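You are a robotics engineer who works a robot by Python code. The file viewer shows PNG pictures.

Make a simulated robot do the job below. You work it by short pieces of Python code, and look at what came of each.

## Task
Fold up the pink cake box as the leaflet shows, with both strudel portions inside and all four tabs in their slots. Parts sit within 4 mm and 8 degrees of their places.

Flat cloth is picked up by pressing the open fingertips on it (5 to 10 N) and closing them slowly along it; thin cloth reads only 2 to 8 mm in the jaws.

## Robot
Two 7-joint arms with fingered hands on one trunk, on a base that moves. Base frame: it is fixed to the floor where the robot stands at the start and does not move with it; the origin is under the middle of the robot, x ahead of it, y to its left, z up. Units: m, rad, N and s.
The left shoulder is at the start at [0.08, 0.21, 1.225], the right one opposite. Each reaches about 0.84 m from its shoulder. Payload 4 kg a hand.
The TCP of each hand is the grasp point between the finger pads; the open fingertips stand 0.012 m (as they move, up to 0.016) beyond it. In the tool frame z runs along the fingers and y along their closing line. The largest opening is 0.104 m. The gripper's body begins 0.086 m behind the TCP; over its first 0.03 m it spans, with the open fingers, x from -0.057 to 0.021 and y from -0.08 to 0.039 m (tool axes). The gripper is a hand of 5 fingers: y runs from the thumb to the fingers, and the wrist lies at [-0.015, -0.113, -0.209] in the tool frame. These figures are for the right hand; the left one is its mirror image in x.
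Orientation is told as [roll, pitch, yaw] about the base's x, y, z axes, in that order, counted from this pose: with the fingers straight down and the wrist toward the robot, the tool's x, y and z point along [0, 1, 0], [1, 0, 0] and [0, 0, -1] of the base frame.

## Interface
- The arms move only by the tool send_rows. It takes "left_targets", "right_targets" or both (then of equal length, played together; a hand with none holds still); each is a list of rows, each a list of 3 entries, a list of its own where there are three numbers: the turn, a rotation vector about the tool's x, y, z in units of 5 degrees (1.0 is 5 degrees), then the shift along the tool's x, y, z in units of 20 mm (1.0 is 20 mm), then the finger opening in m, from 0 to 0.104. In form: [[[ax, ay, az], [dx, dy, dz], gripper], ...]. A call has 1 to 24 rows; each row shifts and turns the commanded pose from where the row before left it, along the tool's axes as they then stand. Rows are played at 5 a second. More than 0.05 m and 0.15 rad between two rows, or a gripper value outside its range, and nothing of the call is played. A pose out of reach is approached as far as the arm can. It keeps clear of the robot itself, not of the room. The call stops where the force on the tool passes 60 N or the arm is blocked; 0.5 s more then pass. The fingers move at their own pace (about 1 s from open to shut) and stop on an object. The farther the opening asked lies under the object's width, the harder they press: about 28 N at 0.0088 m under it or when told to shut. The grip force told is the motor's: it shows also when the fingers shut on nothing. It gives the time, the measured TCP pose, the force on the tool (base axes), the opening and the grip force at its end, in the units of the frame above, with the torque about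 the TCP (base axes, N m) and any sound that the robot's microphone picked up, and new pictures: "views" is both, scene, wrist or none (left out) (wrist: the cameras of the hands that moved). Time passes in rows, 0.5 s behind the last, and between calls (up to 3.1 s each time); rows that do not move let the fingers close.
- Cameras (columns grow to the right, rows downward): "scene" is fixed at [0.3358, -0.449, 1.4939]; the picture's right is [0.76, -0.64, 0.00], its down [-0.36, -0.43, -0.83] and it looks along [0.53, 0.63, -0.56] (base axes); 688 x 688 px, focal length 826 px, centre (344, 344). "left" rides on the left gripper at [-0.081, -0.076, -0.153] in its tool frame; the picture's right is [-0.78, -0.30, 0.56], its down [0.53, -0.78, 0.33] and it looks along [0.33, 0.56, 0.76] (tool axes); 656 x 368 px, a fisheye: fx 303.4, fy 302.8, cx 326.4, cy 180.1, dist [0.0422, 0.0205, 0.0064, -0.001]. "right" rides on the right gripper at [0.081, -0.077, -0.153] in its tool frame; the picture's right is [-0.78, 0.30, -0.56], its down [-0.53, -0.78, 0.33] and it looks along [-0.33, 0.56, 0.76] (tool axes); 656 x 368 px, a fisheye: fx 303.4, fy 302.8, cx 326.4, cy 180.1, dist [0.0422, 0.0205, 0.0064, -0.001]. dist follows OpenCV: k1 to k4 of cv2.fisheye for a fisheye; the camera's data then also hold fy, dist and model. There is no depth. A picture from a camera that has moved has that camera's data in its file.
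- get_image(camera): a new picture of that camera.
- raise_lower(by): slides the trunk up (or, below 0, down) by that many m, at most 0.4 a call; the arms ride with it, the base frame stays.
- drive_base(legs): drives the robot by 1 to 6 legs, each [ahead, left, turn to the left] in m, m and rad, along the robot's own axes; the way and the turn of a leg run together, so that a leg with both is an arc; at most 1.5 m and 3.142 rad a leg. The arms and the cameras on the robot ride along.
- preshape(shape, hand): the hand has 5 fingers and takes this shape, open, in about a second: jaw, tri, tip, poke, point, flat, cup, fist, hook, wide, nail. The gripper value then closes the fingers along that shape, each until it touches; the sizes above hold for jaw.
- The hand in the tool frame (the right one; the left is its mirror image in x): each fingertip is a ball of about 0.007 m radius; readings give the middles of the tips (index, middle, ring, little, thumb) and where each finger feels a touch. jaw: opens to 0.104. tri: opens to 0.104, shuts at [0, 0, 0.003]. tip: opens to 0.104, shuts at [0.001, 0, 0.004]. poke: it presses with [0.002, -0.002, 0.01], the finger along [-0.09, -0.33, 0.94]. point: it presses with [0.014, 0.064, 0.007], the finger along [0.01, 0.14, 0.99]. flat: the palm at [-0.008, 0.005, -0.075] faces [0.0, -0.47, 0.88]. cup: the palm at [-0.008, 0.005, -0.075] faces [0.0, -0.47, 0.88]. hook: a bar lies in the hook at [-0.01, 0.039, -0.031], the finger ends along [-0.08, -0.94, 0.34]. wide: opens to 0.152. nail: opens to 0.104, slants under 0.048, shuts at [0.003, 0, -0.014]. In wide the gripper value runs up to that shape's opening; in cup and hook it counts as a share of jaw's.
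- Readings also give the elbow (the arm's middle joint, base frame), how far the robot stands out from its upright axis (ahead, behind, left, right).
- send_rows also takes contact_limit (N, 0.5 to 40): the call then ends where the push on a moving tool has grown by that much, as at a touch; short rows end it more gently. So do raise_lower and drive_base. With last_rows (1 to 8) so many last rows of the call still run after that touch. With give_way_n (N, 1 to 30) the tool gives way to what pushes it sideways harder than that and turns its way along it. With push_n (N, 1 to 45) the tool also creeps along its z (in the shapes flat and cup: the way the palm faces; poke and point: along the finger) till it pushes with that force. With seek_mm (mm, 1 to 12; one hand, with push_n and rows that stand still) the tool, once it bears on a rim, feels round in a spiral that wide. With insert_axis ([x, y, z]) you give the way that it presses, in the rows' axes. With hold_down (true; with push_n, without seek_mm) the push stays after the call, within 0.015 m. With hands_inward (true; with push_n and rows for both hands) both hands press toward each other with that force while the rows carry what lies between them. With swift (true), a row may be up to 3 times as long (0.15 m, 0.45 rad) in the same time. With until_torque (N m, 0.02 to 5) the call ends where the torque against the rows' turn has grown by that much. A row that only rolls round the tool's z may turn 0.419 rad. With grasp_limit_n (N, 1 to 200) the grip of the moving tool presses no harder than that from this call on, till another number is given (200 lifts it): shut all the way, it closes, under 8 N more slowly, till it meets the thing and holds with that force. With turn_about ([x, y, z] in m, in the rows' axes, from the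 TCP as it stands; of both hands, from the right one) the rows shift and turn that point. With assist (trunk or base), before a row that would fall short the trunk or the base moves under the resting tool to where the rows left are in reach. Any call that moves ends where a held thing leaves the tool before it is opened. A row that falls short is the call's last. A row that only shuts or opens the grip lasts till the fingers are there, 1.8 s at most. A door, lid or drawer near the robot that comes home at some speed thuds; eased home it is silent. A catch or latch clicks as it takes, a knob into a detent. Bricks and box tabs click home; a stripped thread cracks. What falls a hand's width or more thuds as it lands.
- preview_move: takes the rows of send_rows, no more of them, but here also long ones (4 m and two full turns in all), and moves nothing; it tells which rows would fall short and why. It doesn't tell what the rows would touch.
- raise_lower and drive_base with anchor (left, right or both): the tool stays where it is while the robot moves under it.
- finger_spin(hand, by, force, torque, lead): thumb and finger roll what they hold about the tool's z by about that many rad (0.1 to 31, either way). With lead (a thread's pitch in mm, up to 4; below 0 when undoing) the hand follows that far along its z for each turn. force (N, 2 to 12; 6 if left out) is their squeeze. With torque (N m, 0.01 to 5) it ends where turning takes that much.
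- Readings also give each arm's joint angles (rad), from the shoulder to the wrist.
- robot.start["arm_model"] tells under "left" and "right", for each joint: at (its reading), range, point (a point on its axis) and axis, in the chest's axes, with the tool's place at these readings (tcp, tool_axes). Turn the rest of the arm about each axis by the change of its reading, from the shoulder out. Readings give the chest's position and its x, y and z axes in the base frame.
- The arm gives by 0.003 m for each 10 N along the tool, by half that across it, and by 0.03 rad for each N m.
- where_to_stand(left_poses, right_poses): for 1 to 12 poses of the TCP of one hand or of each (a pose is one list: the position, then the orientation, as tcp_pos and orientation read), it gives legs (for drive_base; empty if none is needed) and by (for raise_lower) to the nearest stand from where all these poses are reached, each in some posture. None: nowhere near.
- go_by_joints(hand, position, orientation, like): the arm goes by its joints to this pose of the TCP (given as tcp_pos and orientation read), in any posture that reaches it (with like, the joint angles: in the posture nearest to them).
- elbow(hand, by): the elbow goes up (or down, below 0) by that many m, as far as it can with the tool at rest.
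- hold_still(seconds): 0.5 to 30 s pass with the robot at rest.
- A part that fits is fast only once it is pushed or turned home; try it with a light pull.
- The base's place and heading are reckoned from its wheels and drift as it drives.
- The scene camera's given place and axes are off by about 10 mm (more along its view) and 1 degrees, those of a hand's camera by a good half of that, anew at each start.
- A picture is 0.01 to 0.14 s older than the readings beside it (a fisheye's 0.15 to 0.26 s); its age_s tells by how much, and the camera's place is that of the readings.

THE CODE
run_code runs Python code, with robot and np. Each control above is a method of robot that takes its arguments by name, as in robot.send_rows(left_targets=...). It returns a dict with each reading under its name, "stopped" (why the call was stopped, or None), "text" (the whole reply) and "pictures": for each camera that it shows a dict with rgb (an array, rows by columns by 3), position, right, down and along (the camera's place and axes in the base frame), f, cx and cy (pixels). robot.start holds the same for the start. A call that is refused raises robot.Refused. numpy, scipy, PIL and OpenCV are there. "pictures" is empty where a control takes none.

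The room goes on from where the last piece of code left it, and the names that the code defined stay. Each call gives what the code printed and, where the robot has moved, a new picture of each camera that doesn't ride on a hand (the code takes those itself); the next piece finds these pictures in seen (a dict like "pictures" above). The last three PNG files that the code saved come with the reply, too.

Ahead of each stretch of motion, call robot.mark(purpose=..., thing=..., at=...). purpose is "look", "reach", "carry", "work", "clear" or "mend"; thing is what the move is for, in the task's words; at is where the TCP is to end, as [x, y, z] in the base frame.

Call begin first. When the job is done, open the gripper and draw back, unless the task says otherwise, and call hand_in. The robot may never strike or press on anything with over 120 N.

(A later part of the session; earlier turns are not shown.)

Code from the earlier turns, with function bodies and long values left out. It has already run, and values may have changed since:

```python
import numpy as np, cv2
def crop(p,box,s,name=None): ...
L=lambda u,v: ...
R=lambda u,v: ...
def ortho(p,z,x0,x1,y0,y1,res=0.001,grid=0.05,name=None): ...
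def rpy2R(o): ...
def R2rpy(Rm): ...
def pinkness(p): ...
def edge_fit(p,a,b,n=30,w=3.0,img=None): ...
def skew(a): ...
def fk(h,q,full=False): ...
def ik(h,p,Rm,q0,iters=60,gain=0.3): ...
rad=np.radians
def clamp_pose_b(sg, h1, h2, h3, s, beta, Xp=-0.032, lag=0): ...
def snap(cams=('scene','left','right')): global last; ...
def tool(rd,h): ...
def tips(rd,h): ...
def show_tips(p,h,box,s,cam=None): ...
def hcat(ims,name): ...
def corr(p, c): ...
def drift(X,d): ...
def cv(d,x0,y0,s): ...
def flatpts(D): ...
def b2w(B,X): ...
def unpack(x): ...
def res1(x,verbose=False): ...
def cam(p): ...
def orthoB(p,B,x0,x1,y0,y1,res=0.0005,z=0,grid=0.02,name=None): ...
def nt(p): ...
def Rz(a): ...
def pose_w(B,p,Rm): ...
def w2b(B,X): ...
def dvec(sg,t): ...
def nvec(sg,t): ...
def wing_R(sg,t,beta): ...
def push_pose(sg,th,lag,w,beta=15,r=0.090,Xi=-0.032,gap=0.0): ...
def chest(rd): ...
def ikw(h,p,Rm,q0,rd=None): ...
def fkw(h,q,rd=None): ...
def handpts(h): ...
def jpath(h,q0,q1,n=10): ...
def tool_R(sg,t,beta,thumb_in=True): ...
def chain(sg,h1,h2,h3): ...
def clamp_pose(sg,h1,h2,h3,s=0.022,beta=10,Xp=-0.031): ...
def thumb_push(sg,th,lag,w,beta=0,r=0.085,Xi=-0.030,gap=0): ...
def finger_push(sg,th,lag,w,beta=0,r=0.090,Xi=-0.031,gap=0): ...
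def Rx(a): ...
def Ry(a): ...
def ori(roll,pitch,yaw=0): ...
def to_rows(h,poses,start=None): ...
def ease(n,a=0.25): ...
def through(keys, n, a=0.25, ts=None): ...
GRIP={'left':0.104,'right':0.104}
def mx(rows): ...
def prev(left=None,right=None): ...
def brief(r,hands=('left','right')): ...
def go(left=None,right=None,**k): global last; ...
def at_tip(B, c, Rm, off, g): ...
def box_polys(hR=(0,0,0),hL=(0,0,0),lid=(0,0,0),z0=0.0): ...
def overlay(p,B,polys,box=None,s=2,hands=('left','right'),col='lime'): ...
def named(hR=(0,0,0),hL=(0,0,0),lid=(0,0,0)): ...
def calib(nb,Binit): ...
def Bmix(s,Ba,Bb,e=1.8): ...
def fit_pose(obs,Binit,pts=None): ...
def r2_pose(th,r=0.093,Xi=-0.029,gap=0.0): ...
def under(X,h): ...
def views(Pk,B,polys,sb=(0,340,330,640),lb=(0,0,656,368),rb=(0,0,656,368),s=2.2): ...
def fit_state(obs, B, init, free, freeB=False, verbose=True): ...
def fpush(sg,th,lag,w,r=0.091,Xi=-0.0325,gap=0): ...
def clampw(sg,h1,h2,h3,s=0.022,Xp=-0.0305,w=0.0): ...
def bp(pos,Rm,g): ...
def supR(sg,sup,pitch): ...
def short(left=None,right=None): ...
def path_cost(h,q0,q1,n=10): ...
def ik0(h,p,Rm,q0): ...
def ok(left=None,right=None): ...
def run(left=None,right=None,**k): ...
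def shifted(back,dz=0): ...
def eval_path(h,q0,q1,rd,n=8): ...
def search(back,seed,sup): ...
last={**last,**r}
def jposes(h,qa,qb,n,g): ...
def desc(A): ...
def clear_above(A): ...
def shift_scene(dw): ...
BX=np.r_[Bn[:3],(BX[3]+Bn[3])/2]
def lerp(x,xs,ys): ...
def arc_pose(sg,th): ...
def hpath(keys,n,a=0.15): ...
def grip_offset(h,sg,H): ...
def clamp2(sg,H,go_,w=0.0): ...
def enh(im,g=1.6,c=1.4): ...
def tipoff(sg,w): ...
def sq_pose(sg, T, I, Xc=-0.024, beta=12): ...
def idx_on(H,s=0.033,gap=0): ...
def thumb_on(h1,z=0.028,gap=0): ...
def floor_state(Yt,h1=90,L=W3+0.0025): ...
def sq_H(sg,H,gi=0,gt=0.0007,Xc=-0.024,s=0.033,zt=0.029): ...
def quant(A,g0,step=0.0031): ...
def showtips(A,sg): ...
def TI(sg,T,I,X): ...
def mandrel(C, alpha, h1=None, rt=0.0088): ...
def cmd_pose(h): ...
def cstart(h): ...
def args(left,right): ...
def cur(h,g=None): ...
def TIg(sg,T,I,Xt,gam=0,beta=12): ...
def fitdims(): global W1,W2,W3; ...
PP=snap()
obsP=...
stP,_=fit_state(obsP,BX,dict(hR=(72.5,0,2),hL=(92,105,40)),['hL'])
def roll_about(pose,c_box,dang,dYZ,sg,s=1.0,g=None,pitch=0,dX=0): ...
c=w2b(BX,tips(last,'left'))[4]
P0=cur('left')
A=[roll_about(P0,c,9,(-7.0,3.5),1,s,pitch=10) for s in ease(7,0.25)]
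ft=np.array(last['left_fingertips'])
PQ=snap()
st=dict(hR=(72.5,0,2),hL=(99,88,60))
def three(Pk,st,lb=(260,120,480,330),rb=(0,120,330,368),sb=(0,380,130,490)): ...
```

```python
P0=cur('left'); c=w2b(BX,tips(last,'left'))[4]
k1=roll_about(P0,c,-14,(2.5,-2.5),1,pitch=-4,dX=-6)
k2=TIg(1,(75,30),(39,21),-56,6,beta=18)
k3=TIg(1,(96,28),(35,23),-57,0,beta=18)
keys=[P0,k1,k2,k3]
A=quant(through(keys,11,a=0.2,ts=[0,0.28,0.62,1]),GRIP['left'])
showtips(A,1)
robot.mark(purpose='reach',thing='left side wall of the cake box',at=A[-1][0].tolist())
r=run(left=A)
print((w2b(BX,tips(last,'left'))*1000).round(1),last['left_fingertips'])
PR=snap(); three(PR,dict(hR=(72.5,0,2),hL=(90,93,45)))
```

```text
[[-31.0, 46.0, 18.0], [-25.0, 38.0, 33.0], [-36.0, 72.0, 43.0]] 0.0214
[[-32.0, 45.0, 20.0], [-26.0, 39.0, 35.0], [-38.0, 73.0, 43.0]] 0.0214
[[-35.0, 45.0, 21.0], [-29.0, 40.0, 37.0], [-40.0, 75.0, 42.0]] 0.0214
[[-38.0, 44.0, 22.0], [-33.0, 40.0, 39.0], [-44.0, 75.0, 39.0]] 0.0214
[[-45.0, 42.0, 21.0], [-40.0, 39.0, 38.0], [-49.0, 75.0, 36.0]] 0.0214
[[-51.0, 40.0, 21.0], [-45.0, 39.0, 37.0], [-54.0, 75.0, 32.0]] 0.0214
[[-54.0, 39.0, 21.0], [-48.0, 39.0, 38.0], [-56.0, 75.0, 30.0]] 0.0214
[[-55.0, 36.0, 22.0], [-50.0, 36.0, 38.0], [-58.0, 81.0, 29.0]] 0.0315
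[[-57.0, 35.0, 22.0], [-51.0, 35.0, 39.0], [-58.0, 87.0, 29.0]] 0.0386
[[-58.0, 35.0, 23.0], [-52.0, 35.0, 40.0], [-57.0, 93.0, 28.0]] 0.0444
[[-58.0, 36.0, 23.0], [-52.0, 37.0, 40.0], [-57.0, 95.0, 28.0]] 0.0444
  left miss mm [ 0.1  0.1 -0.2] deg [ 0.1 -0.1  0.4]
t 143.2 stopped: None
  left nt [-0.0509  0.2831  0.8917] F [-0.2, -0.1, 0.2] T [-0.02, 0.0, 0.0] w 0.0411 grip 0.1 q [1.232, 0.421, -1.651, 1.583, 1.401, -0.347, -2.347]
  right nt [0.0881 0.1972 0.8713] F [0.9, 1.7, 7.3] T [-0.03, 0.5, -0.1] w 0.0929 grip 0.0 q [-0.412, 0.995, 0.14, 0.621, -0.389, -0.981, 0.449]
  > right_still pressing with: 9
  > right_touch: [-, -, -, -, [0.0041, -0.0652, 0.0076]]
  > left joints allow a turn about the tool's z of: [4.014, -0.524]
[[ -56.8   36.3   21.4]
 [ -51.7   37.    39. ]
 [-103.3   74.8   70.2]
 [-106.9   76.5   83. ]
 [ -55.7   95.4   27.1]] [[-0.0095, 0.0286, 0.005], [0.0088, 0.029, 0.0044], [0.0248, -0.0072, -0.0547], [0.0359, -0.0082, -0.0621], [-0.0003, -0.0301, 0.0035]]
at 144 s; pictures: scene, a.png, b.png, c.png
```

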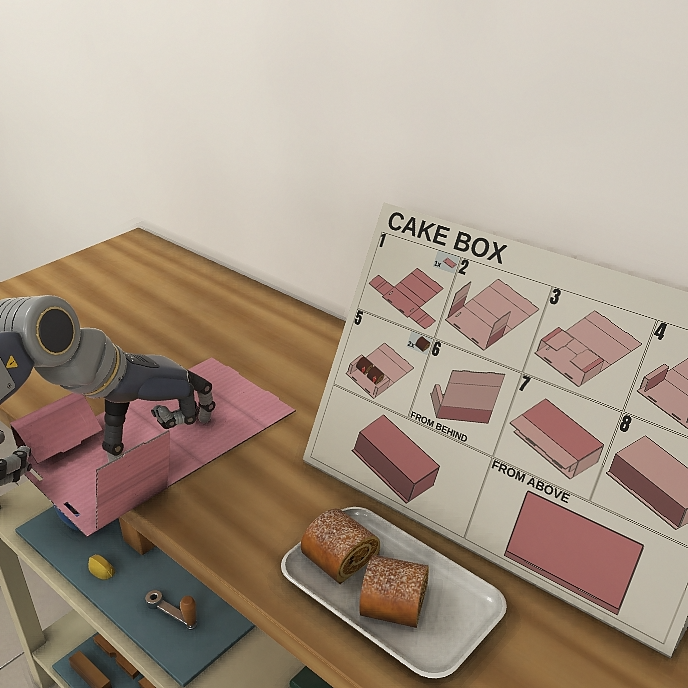

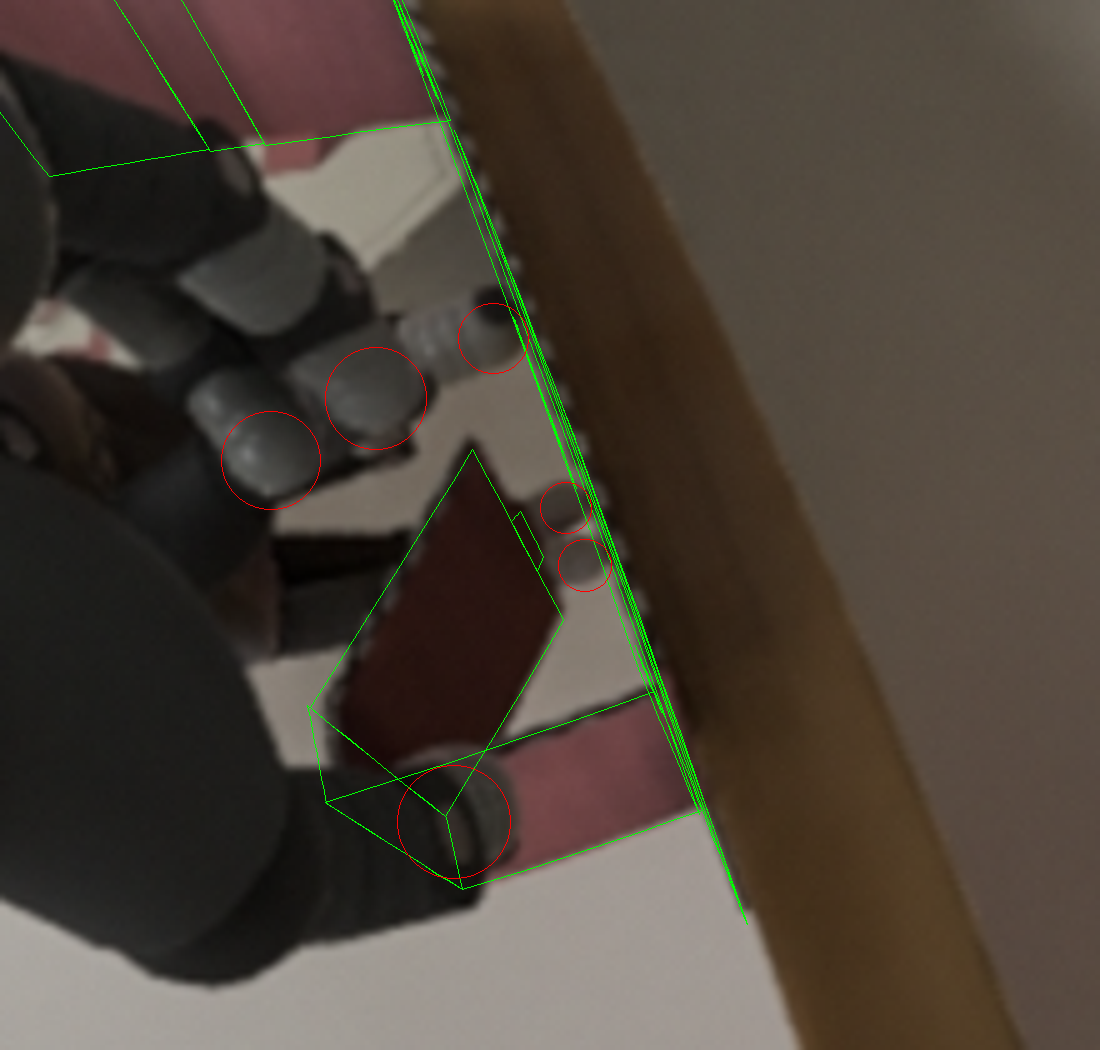

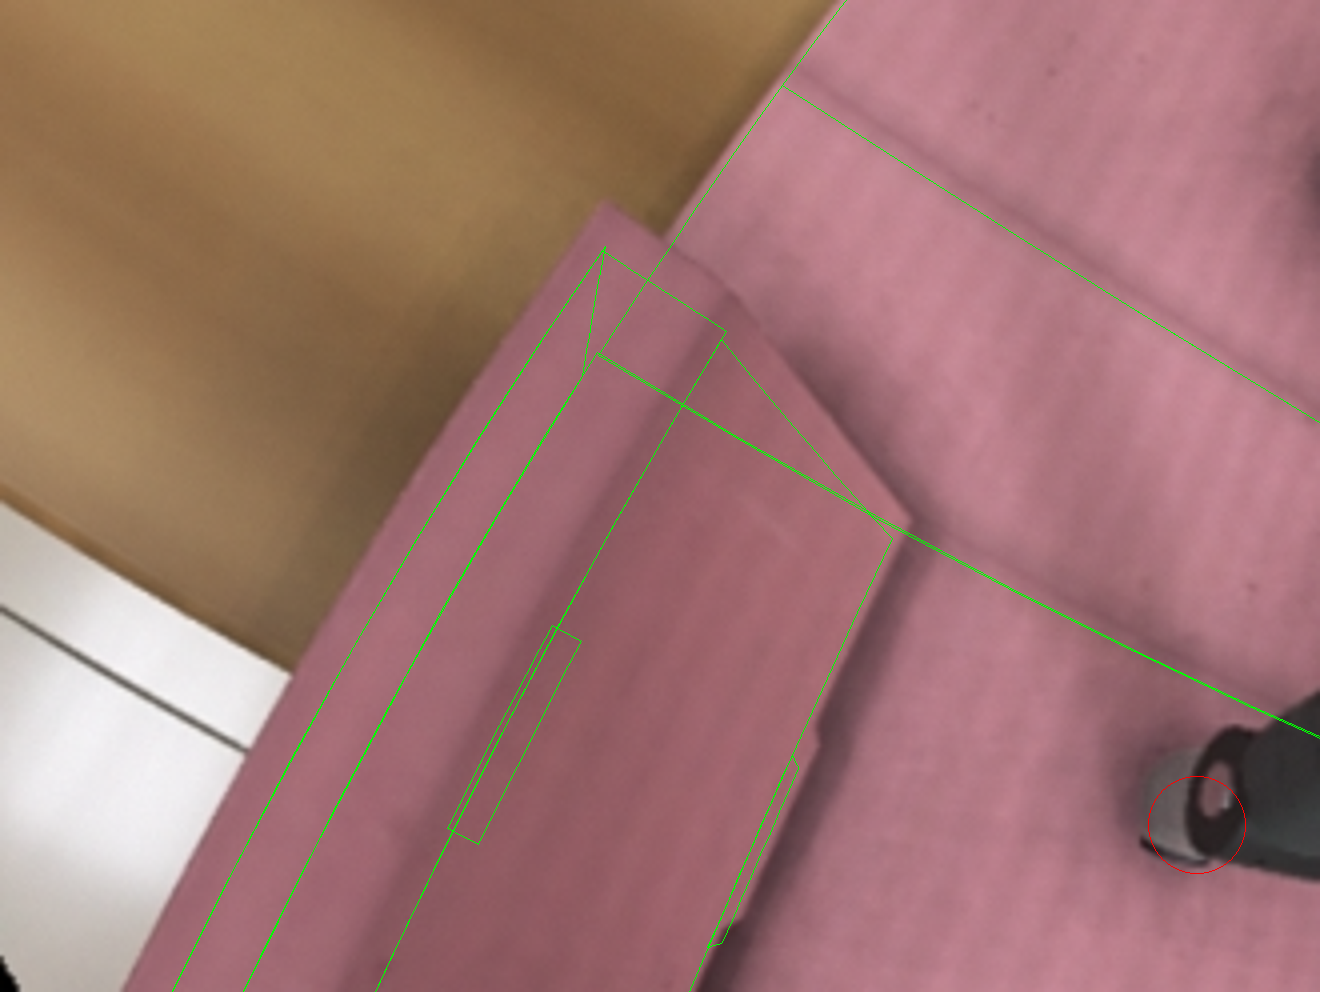

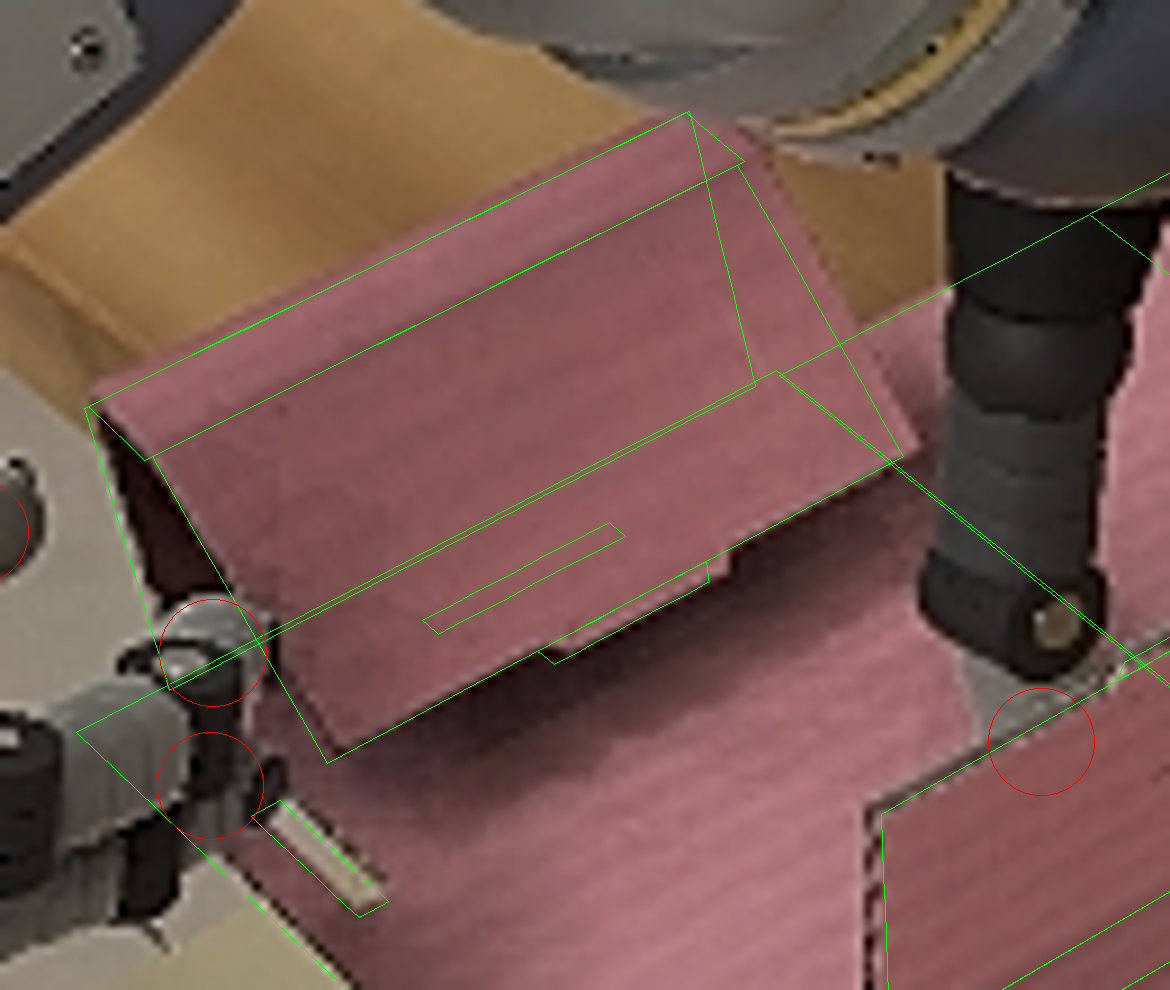

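```python
crop(PR['scene'],(0,340,310,550),5).save('a.png')
crop(PR['right'],(0,0,656,368),2.3).save('b.png')
enh(crop(PR['left'],(250,20,450,330),4),1.8).save('c.png')
```

```text
at 144 s; pictures: a.png, b.png, c.png
```

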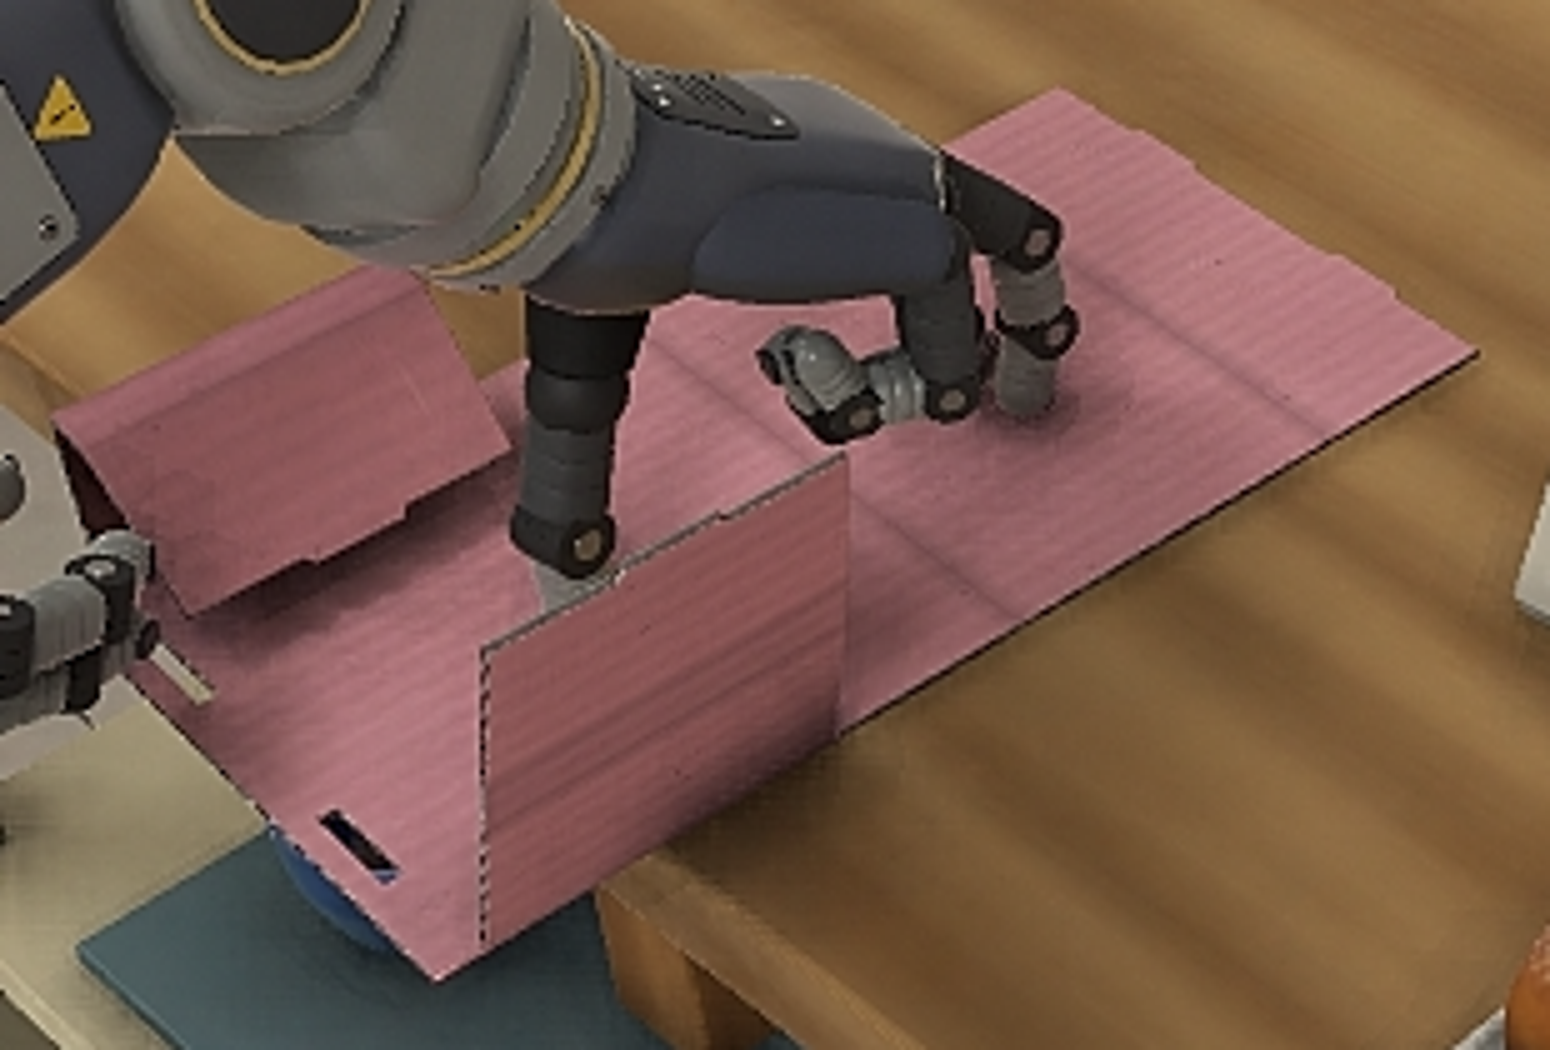

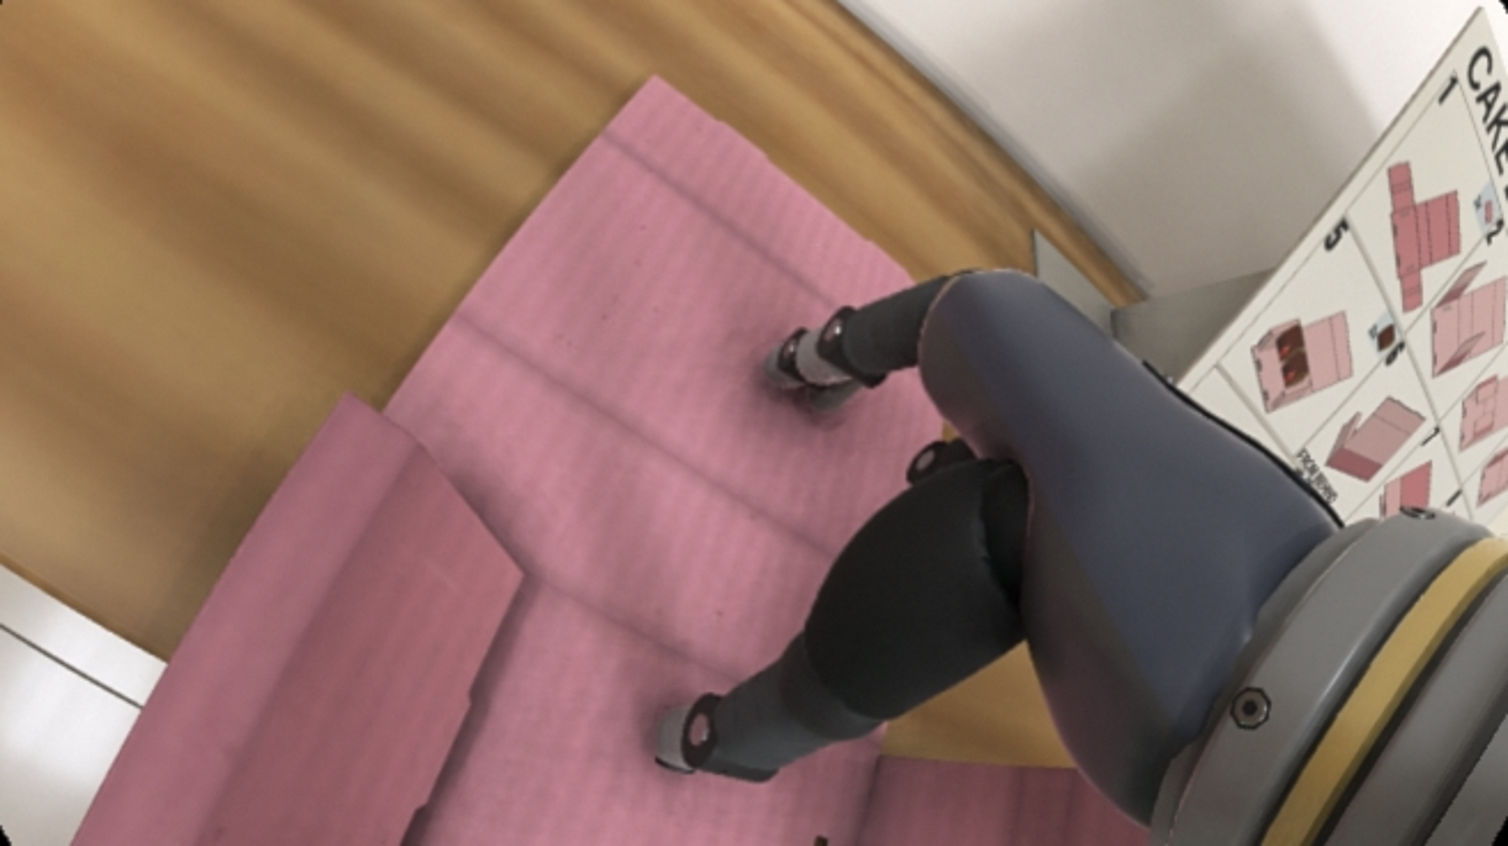

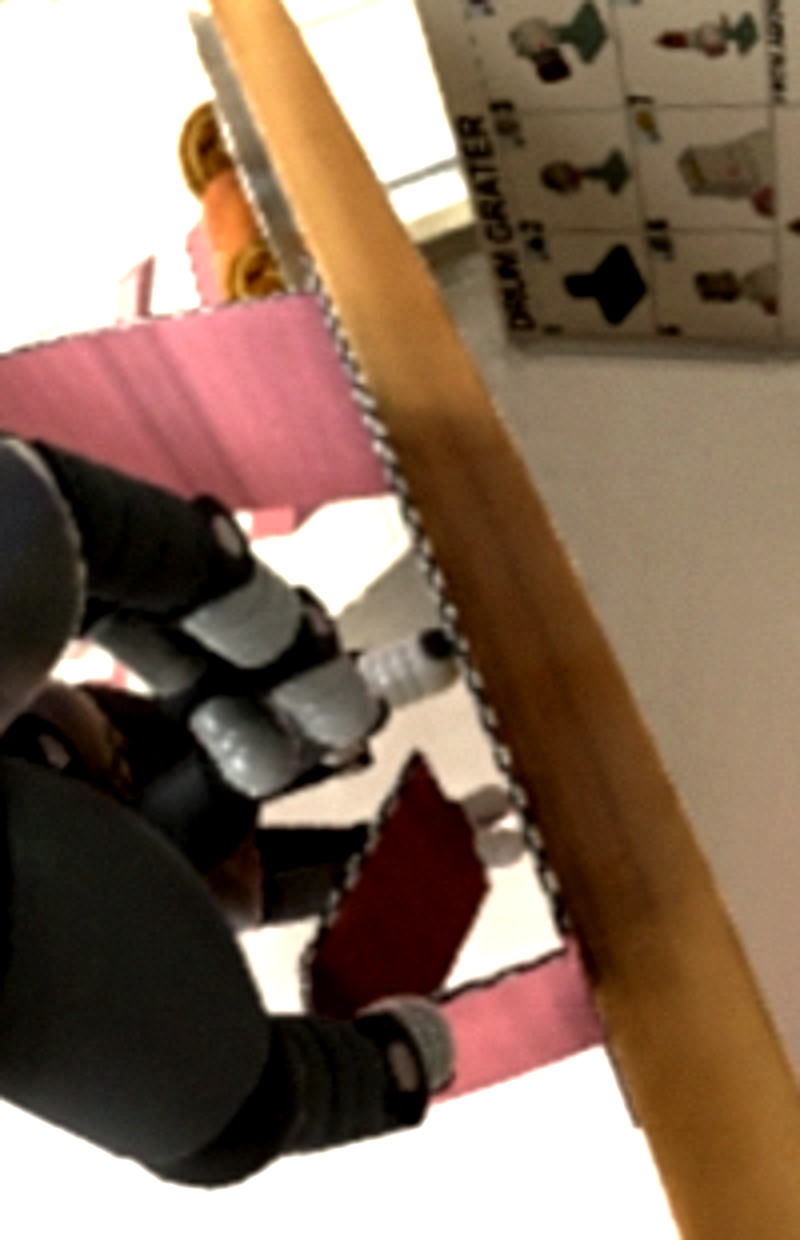

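```python
obsR=[(PR['scene'],cv(dict(lipR=(437,980),fR=(358,847),l3L=(1059,86),l3R=(1479,351),w3fR=(484,652),w3bR=(846,451),w3fL=(189,616),w3bL=(511,448),w1fL=(53,415),tabL=(362,539)),0,340,5)),
      (PR['right'],cv(dict(l3L=(655,74),w1bL=(349,392),w3bL=(524,576),w2bL=(420,441)),0,0,2.3)),
      (PR['left'],cv(dict(w3fL=(418,748),w3bL=(490,886),w0fL=(566,952),w2fL=(304,975)),250,20,4))]
stR,Bn=fit_state(obsR,BX,dict(hR=(72.5,0,2),hL=(90,95,42)),['hL'],freeB=True)
print(((Bn-BX)*1000).round(1)); BX=Bn
print([ (x[1:]*1000).round(1) for x in chain(1,*stR['hL'])[:4]])
def idx_z(H,zc,r=0.007):
    p1,p2,p3,p4,a3=chain(1,*H); c=p3-r*nvec(1,a3); d=dvec(1,a3); s=(zc/1000-c[2])/d[2]; return np.round((c+s*d)[1:]*1000,1),round(s*1000,1)
for H,z in [(stR['hL'],20),((90,100,48),14),(floor_state(0.05),12),(floor_state(0.055),11),(floor_state(0.06),11),(floor_state(0.065),11),(floor_state(0.07),11),((90,90,90),10.5)]:
    print(np.round(H),idx_z(H,z))
b=18
keys=[cur('left'),TIg(1,(95,28),(36,21),-40,0,b),TIg(1,(94,28),(38.5,19),-27,0,b),TIg(1,(92.5,27),(44,13.5),-25,0,b),TIg(1,(92,26),(50,11.5),-25,0,b),TIg(1,(91.5,25),(58,11),-25,0,b)]
A=quant(through(keys,16,a=0.15,ts=[0,0.17,0.33,0.55,0.74,1]),GRIP['left'])
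showtips(A,1); print(short(left=A))
```

```text
{'hL': [88.2, 99.5, 35.1]} sd [0.5 2.  2.2] rms 0.99 B [0.007  0.2159 0.8614] -2.79
[  1.4   0.5   0.  -12.4]
[array([84.3, -0.8]), array([85.7, 45.4]), array([71.7, 43.5]), array([39.6, 13.7])]
[ 88. 100.  35.] (array([36.1, 20. ]), np.float64(42.0))
[ 90 100  48] (array([44., 14.]), np.float64(38.5))
[ 90. 104.  51.] (array([48.1, 12. ]), np.float64(36.9))
[90. 94. 67.] (array([51.4, 11. ]), np.float64(37.6))
[90. 89. 79.] (array([55.3, 11. ]), np.float64(37.1))
[90. 85. 88.] (array([59.2, 11. ]), np.float64(36.5))
[90. 84. 95.] (array([63., 11.]), np.float64(35.8))
[90 90 90] (array([63.1, 10.5]), np.float64(34.9))
[[-57.0, 35.0, 23.0], [-51.0, 36.0, 40.0], [-57.0, 94.0, 28.0]] 0.0444
[[-50.0, 36.0, 22.0], [-45.0, 36.0, 39.0], [-50.0, 94.0, 28.0]] 0.0444
[[-43.0, 36.0, 21.0], [-37.0, 36.0, 38.0], [-42.0, 95.0, 28.0]] 0.0444
[[-36.0, 37.0, 20.0], [-30.0, 36.0, 37.0], [-35.0, 95.0, 28.0]] 0.0444
[[-29.0, 37.0, 20.0], [-24.0, 36.0, 36.0], [-29.0, 95.0, 28.0]] 0.0444
[[-27.0, 39.0, 18.0], [-22.0, 38.0, 35.0], [-27.0, 94.0, 28.0]] 0.0411
[[-26.0, 40.0, 16.0], [-21.0, 39.0, 33.0], [-26.0, 94.0, 28.0]] 0.0411
[[-26.0, 43.0, 15.0], [-20.0, 41.0, 31.0], [-25.0, 93.0, 27.0]] 0.0371
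[[-26.0, 44.0, 13.0], [-20.0, 41.0, 30.0], [-25.0, 93.0, 27.0]] 0.0371
[[-26.0, 47.0, 12.0], [-20.0, 44.0, 29.0], [-25.0, 92.0, 26.0]] 0.0328
[[-26.0, 48.0, 12.0], [-20.0, 45.0, 28.0], [-25.0, 93.0, 26.0]] 0.0328
[[-26.0, 51.0, 11.0], [-20.0, 48.0, 28.0], [-25.0, 92.0, 26.0]] 0.0282
[[-26.0, 52.0, 11.0], [-20.0, 49.0, 28.0], [-25.0, 93.0, 26.0]] 0.0282
[[-26.0, 56.0, 11.0], [-20.0, 53.0, 28.0], [-25.0, 92.0, 25.0]] 0.0235
[[-26.0, 56.0, 11.0], [-20.0, 53.0, 27.0], [-25.0, 92.0, 25.0]] 0.0235
[[-26.0, 57.0, 11.0], [-20.0, 54.0, 27.0], [-25.0, 93.0, 25.0]] 0.0235
(['every row is in reach'], {'left_targets': (np.float64(0.0078), np.float64(0.029))})
at 146 s; pictures: scene
```

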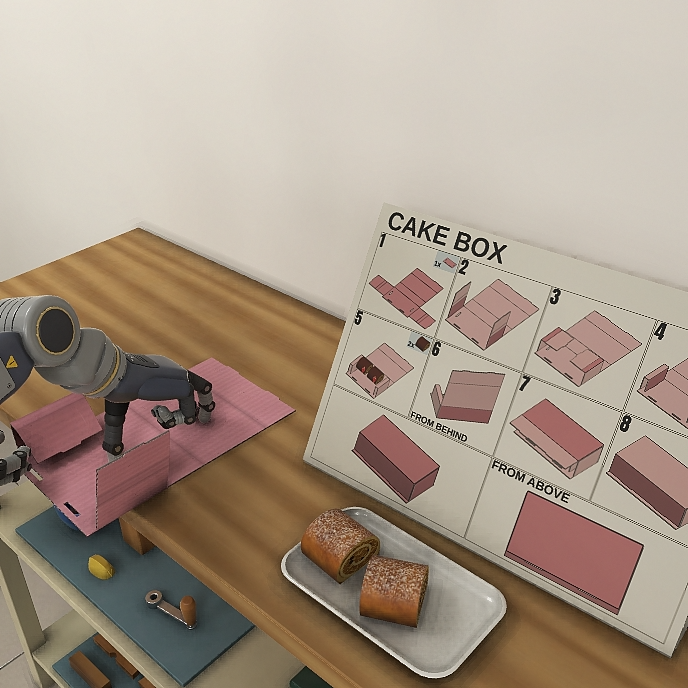

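```python
keys=[cur('left'),TIg(1,(96,29),(35.5,26),-42,0,b),TIg(1,(94.5,28),(39,23.5),-27,0,b),TIg(1,(93,27),(44.5,15.5),-25,0,b),TIg(1,(92,26),(50,12.8),-25,0,b),TIg(1,(91.5,25),(58,12.2),-25,0,b)]
A=quant(through(keys,16,a=0.15,ts=[0,0.17,0.33,0.57,0.75,1]),GRIP['left'])
robot.mark(purpose='work',thing='left inner wall and its tab',at=A[-1][0].tolist())
r=run(left=A,grasp_limit_n=22)
print((w2b(BX,tips(last,'left'))*1000).round(1),last['left_fingertips'])
PS=snap(); three(PS,dict(hR=(72.5,0,2),hL=floor_state(0.063)))
```

```text
left miss mm [-1.3  0.5  0.5] deg [-0.1  0.  -0.5]
t 149.8 stopped: None
  left nt [-0.0175  0.2915  0.8854] F [-0.1, 1.6, 1.1] T [0.01, 0.0, 0.01] w 0.0191 grip 3.0 q [0.984, 0.559, -1.504, 1.492, 1.155, -0.354, -2.108]
  right nt [0.087  0.1976 0.8712] F [-1.8, 0.6, 8.5] T [0.0, 0.57, -0.03] w 0.0921 grip 0.0 q [-0.412, 0.995, 0.14, 0.623, -0.387, -0.983, 0.447]
  > left_touch: [-, [0.0097, 0.008, 0.0026], -, -, [0.0016, -0.0072, 0.0014]]
  > right_still pressing with: 9
  > right_touch: [-, -, -, -, [0.0029, -0.0627, 0.0088]]
  > left joints allow a turn about the tool's z of: [3.84, -0.175]
  > heard: click
[[-27.8  59.9  13.6]
 [-24.4  59.4  30.8]
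 [-81.5  75.6  68.7]
 [-83.5  74.   79.6]
 [-25.9  88.3  26.1]] [[-0.008, 0.0155, 0.0031], [0.0093, 0.0139, 0.0011], [0.0256, -0.0062, -0.0644], [0.0355, -0.0058, -0.0698], [0.0011, -0.0142, 0.0019]]
at 150 s; pictures: scene, a.png, b.png, c.png
```

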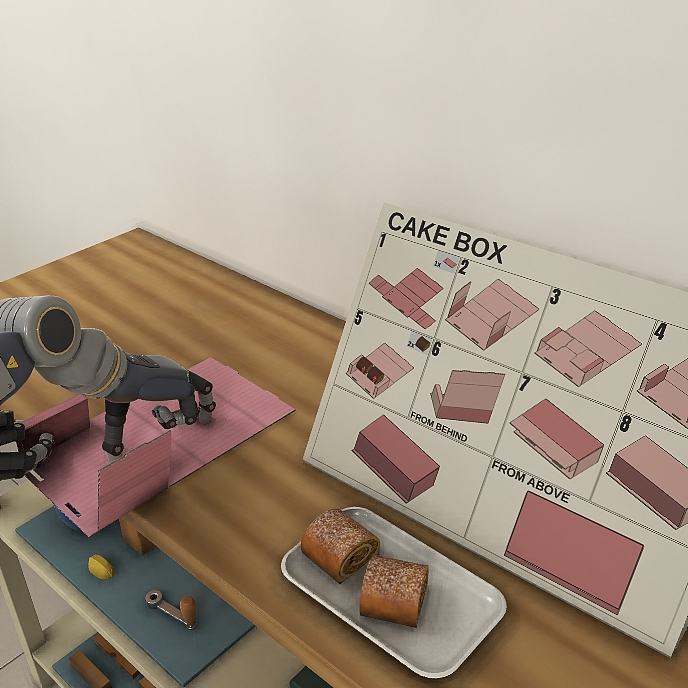

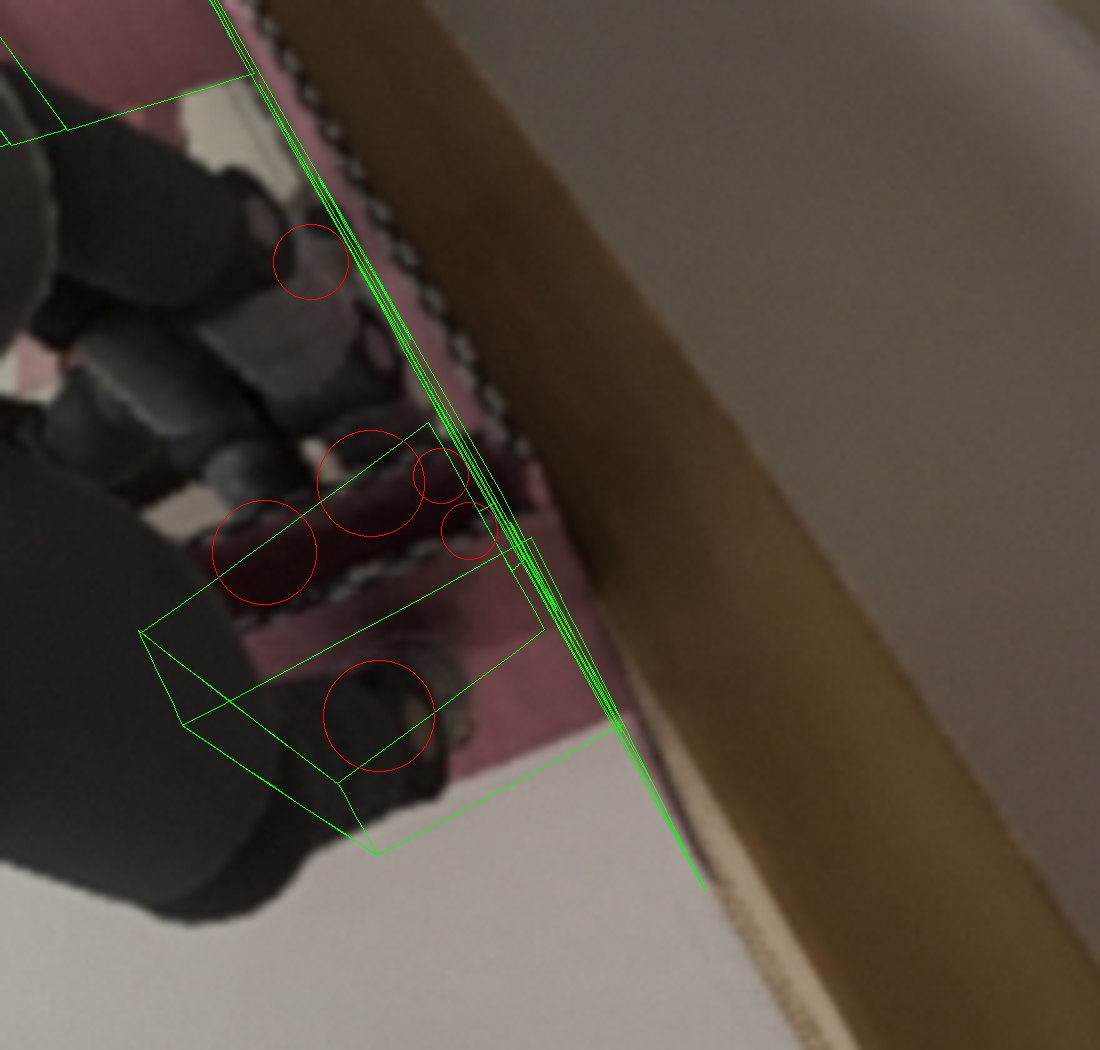

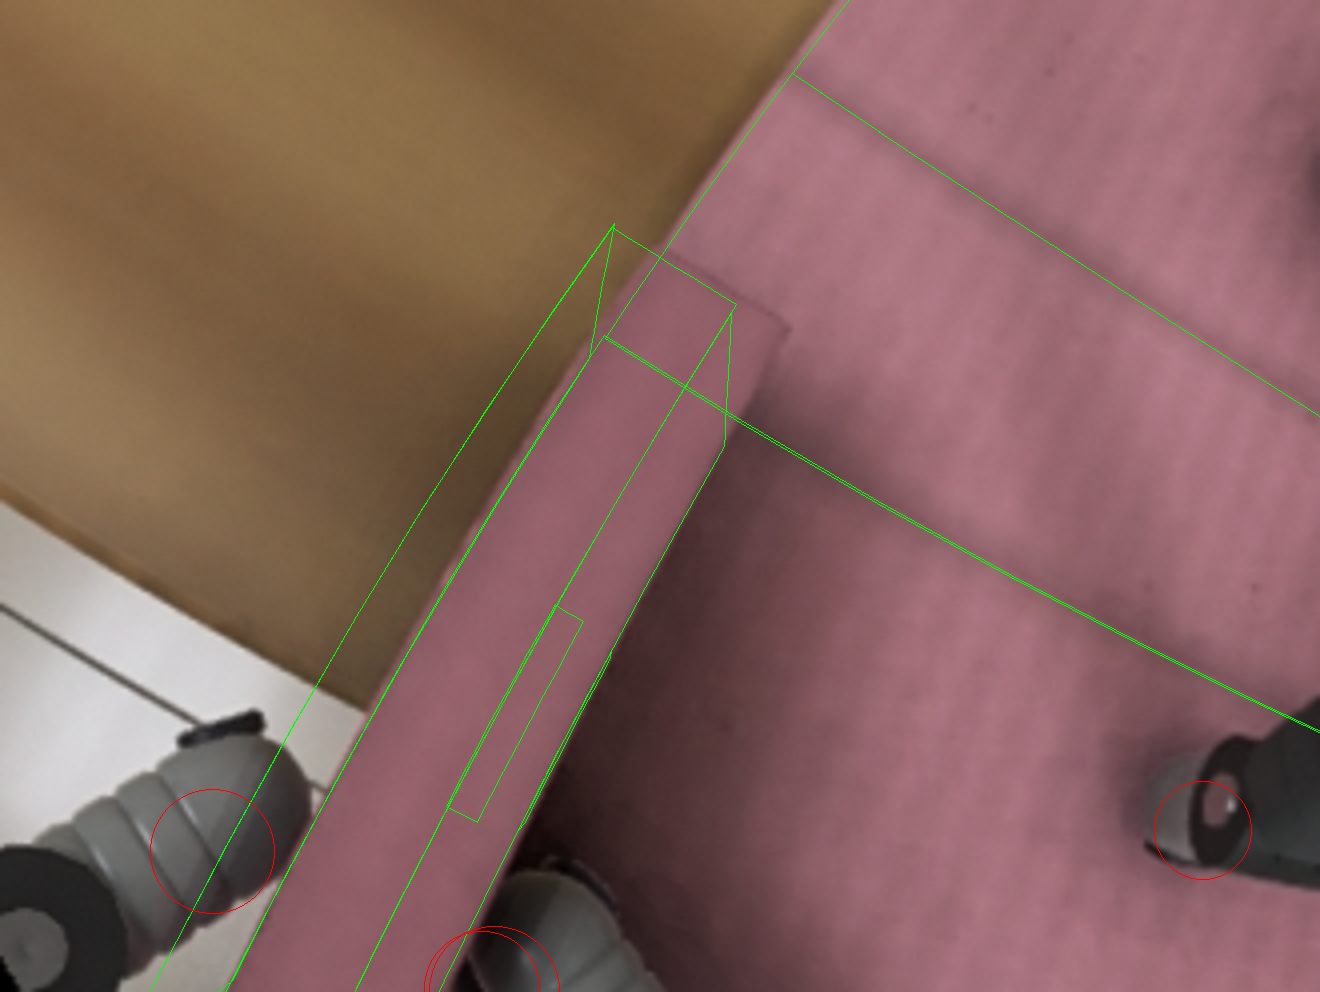

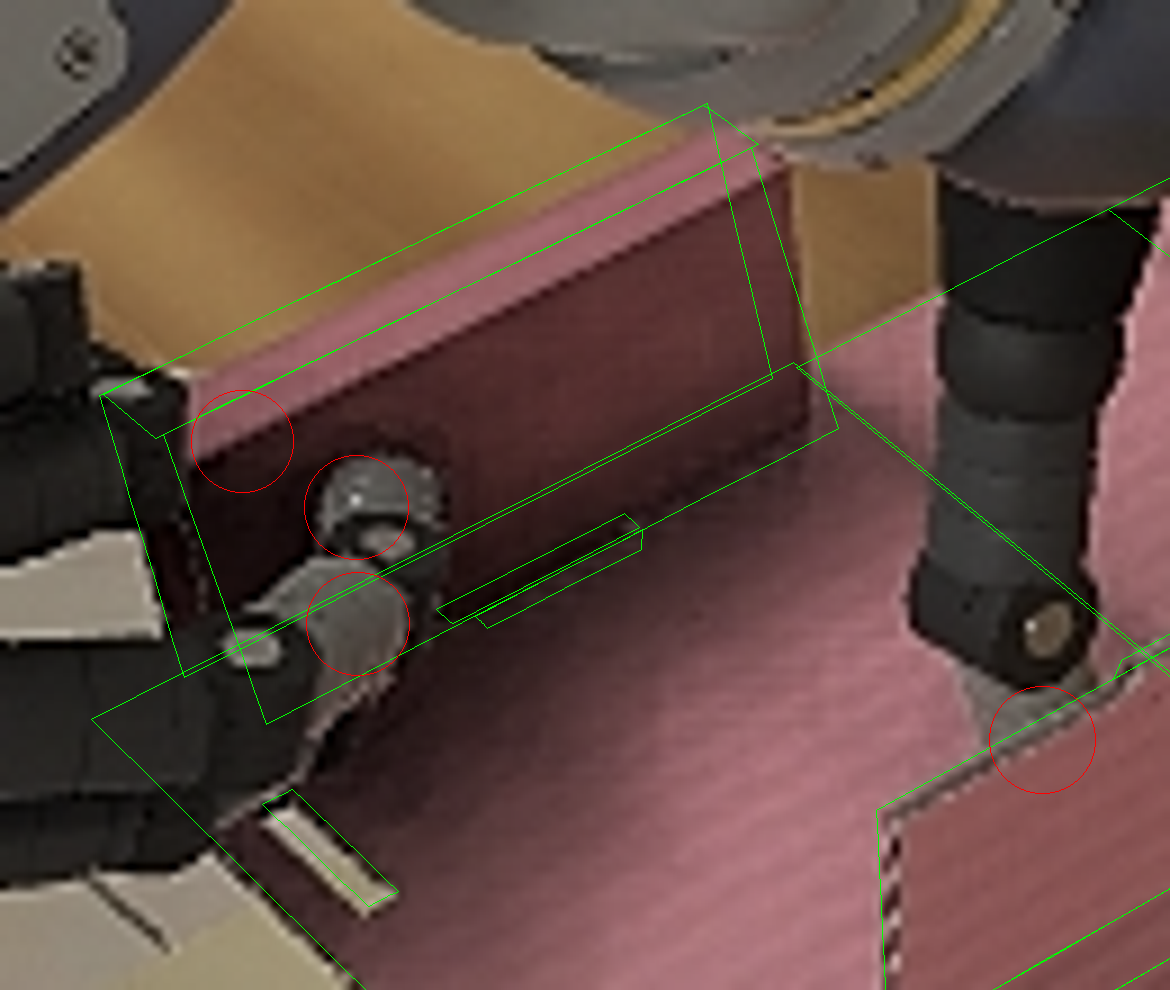

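```python
P0=cur('left'); XW=Rz(BX[3])@np.array([1.,0,0])
A=[(P0[0],P0[1],0.036),(P0[0]-0.004*XW+[0,0,0.001],P0[1],0.044),(P0[0]-0.014*XW+[0,0,0.003],P0[1],0.048),(P0[0]-0.026*XW+[0,0,0.005],P0[1],0.052),(P0[0]-0.033*XW+[0,0,0.006],P0[1],0.056)]
robot.mark(purpose='clear',thing='left side wall of the cake box',at=A[-1][0].tolist())
r=run(left=A)
PT=snap(); 
crop(PT['scene'],(0,340,310,550),5).save('a.png')
crop(PT['right'],(0,0,656,368),2.3).save('b.png')
enh(crop(PT['left'],(260,60,460,340),4),1.8).save('c.png')
```

```text
left miss mm [-2.2 -0.2  1.7] deg [-0.   0.2  0. ]
t 154.6 stopped: None
  left nt [-0.0497  0.2913  0.8908] F [-0.1, -0.7, 0.7] T [-0.01, 0.01, 0.04] w 0.0545 grip 0.1 q [1.175, 0.471, -1.616, 1.62, 1.051, -0.417, -2.091]
  right nt [0.0882 0.1973 0.8712] F [-1.0, -0.7, 7.9] T [-0.01, 0.58, 0.01] w 0.0925 grip 0.0 q [-0.412, 0.995, 0.14, 0.621, -0.387, -0.981, 0.443]
  > right_still pressing with: 9
  > right_touch: [-, -, -, -, [0.0041, -0.0635, 0.0085]]
  > left joints allow a turn about the tool's z of: [3.84, -0.175]
at 155 s; pictures: scene, a.png, b.png, c.png
```

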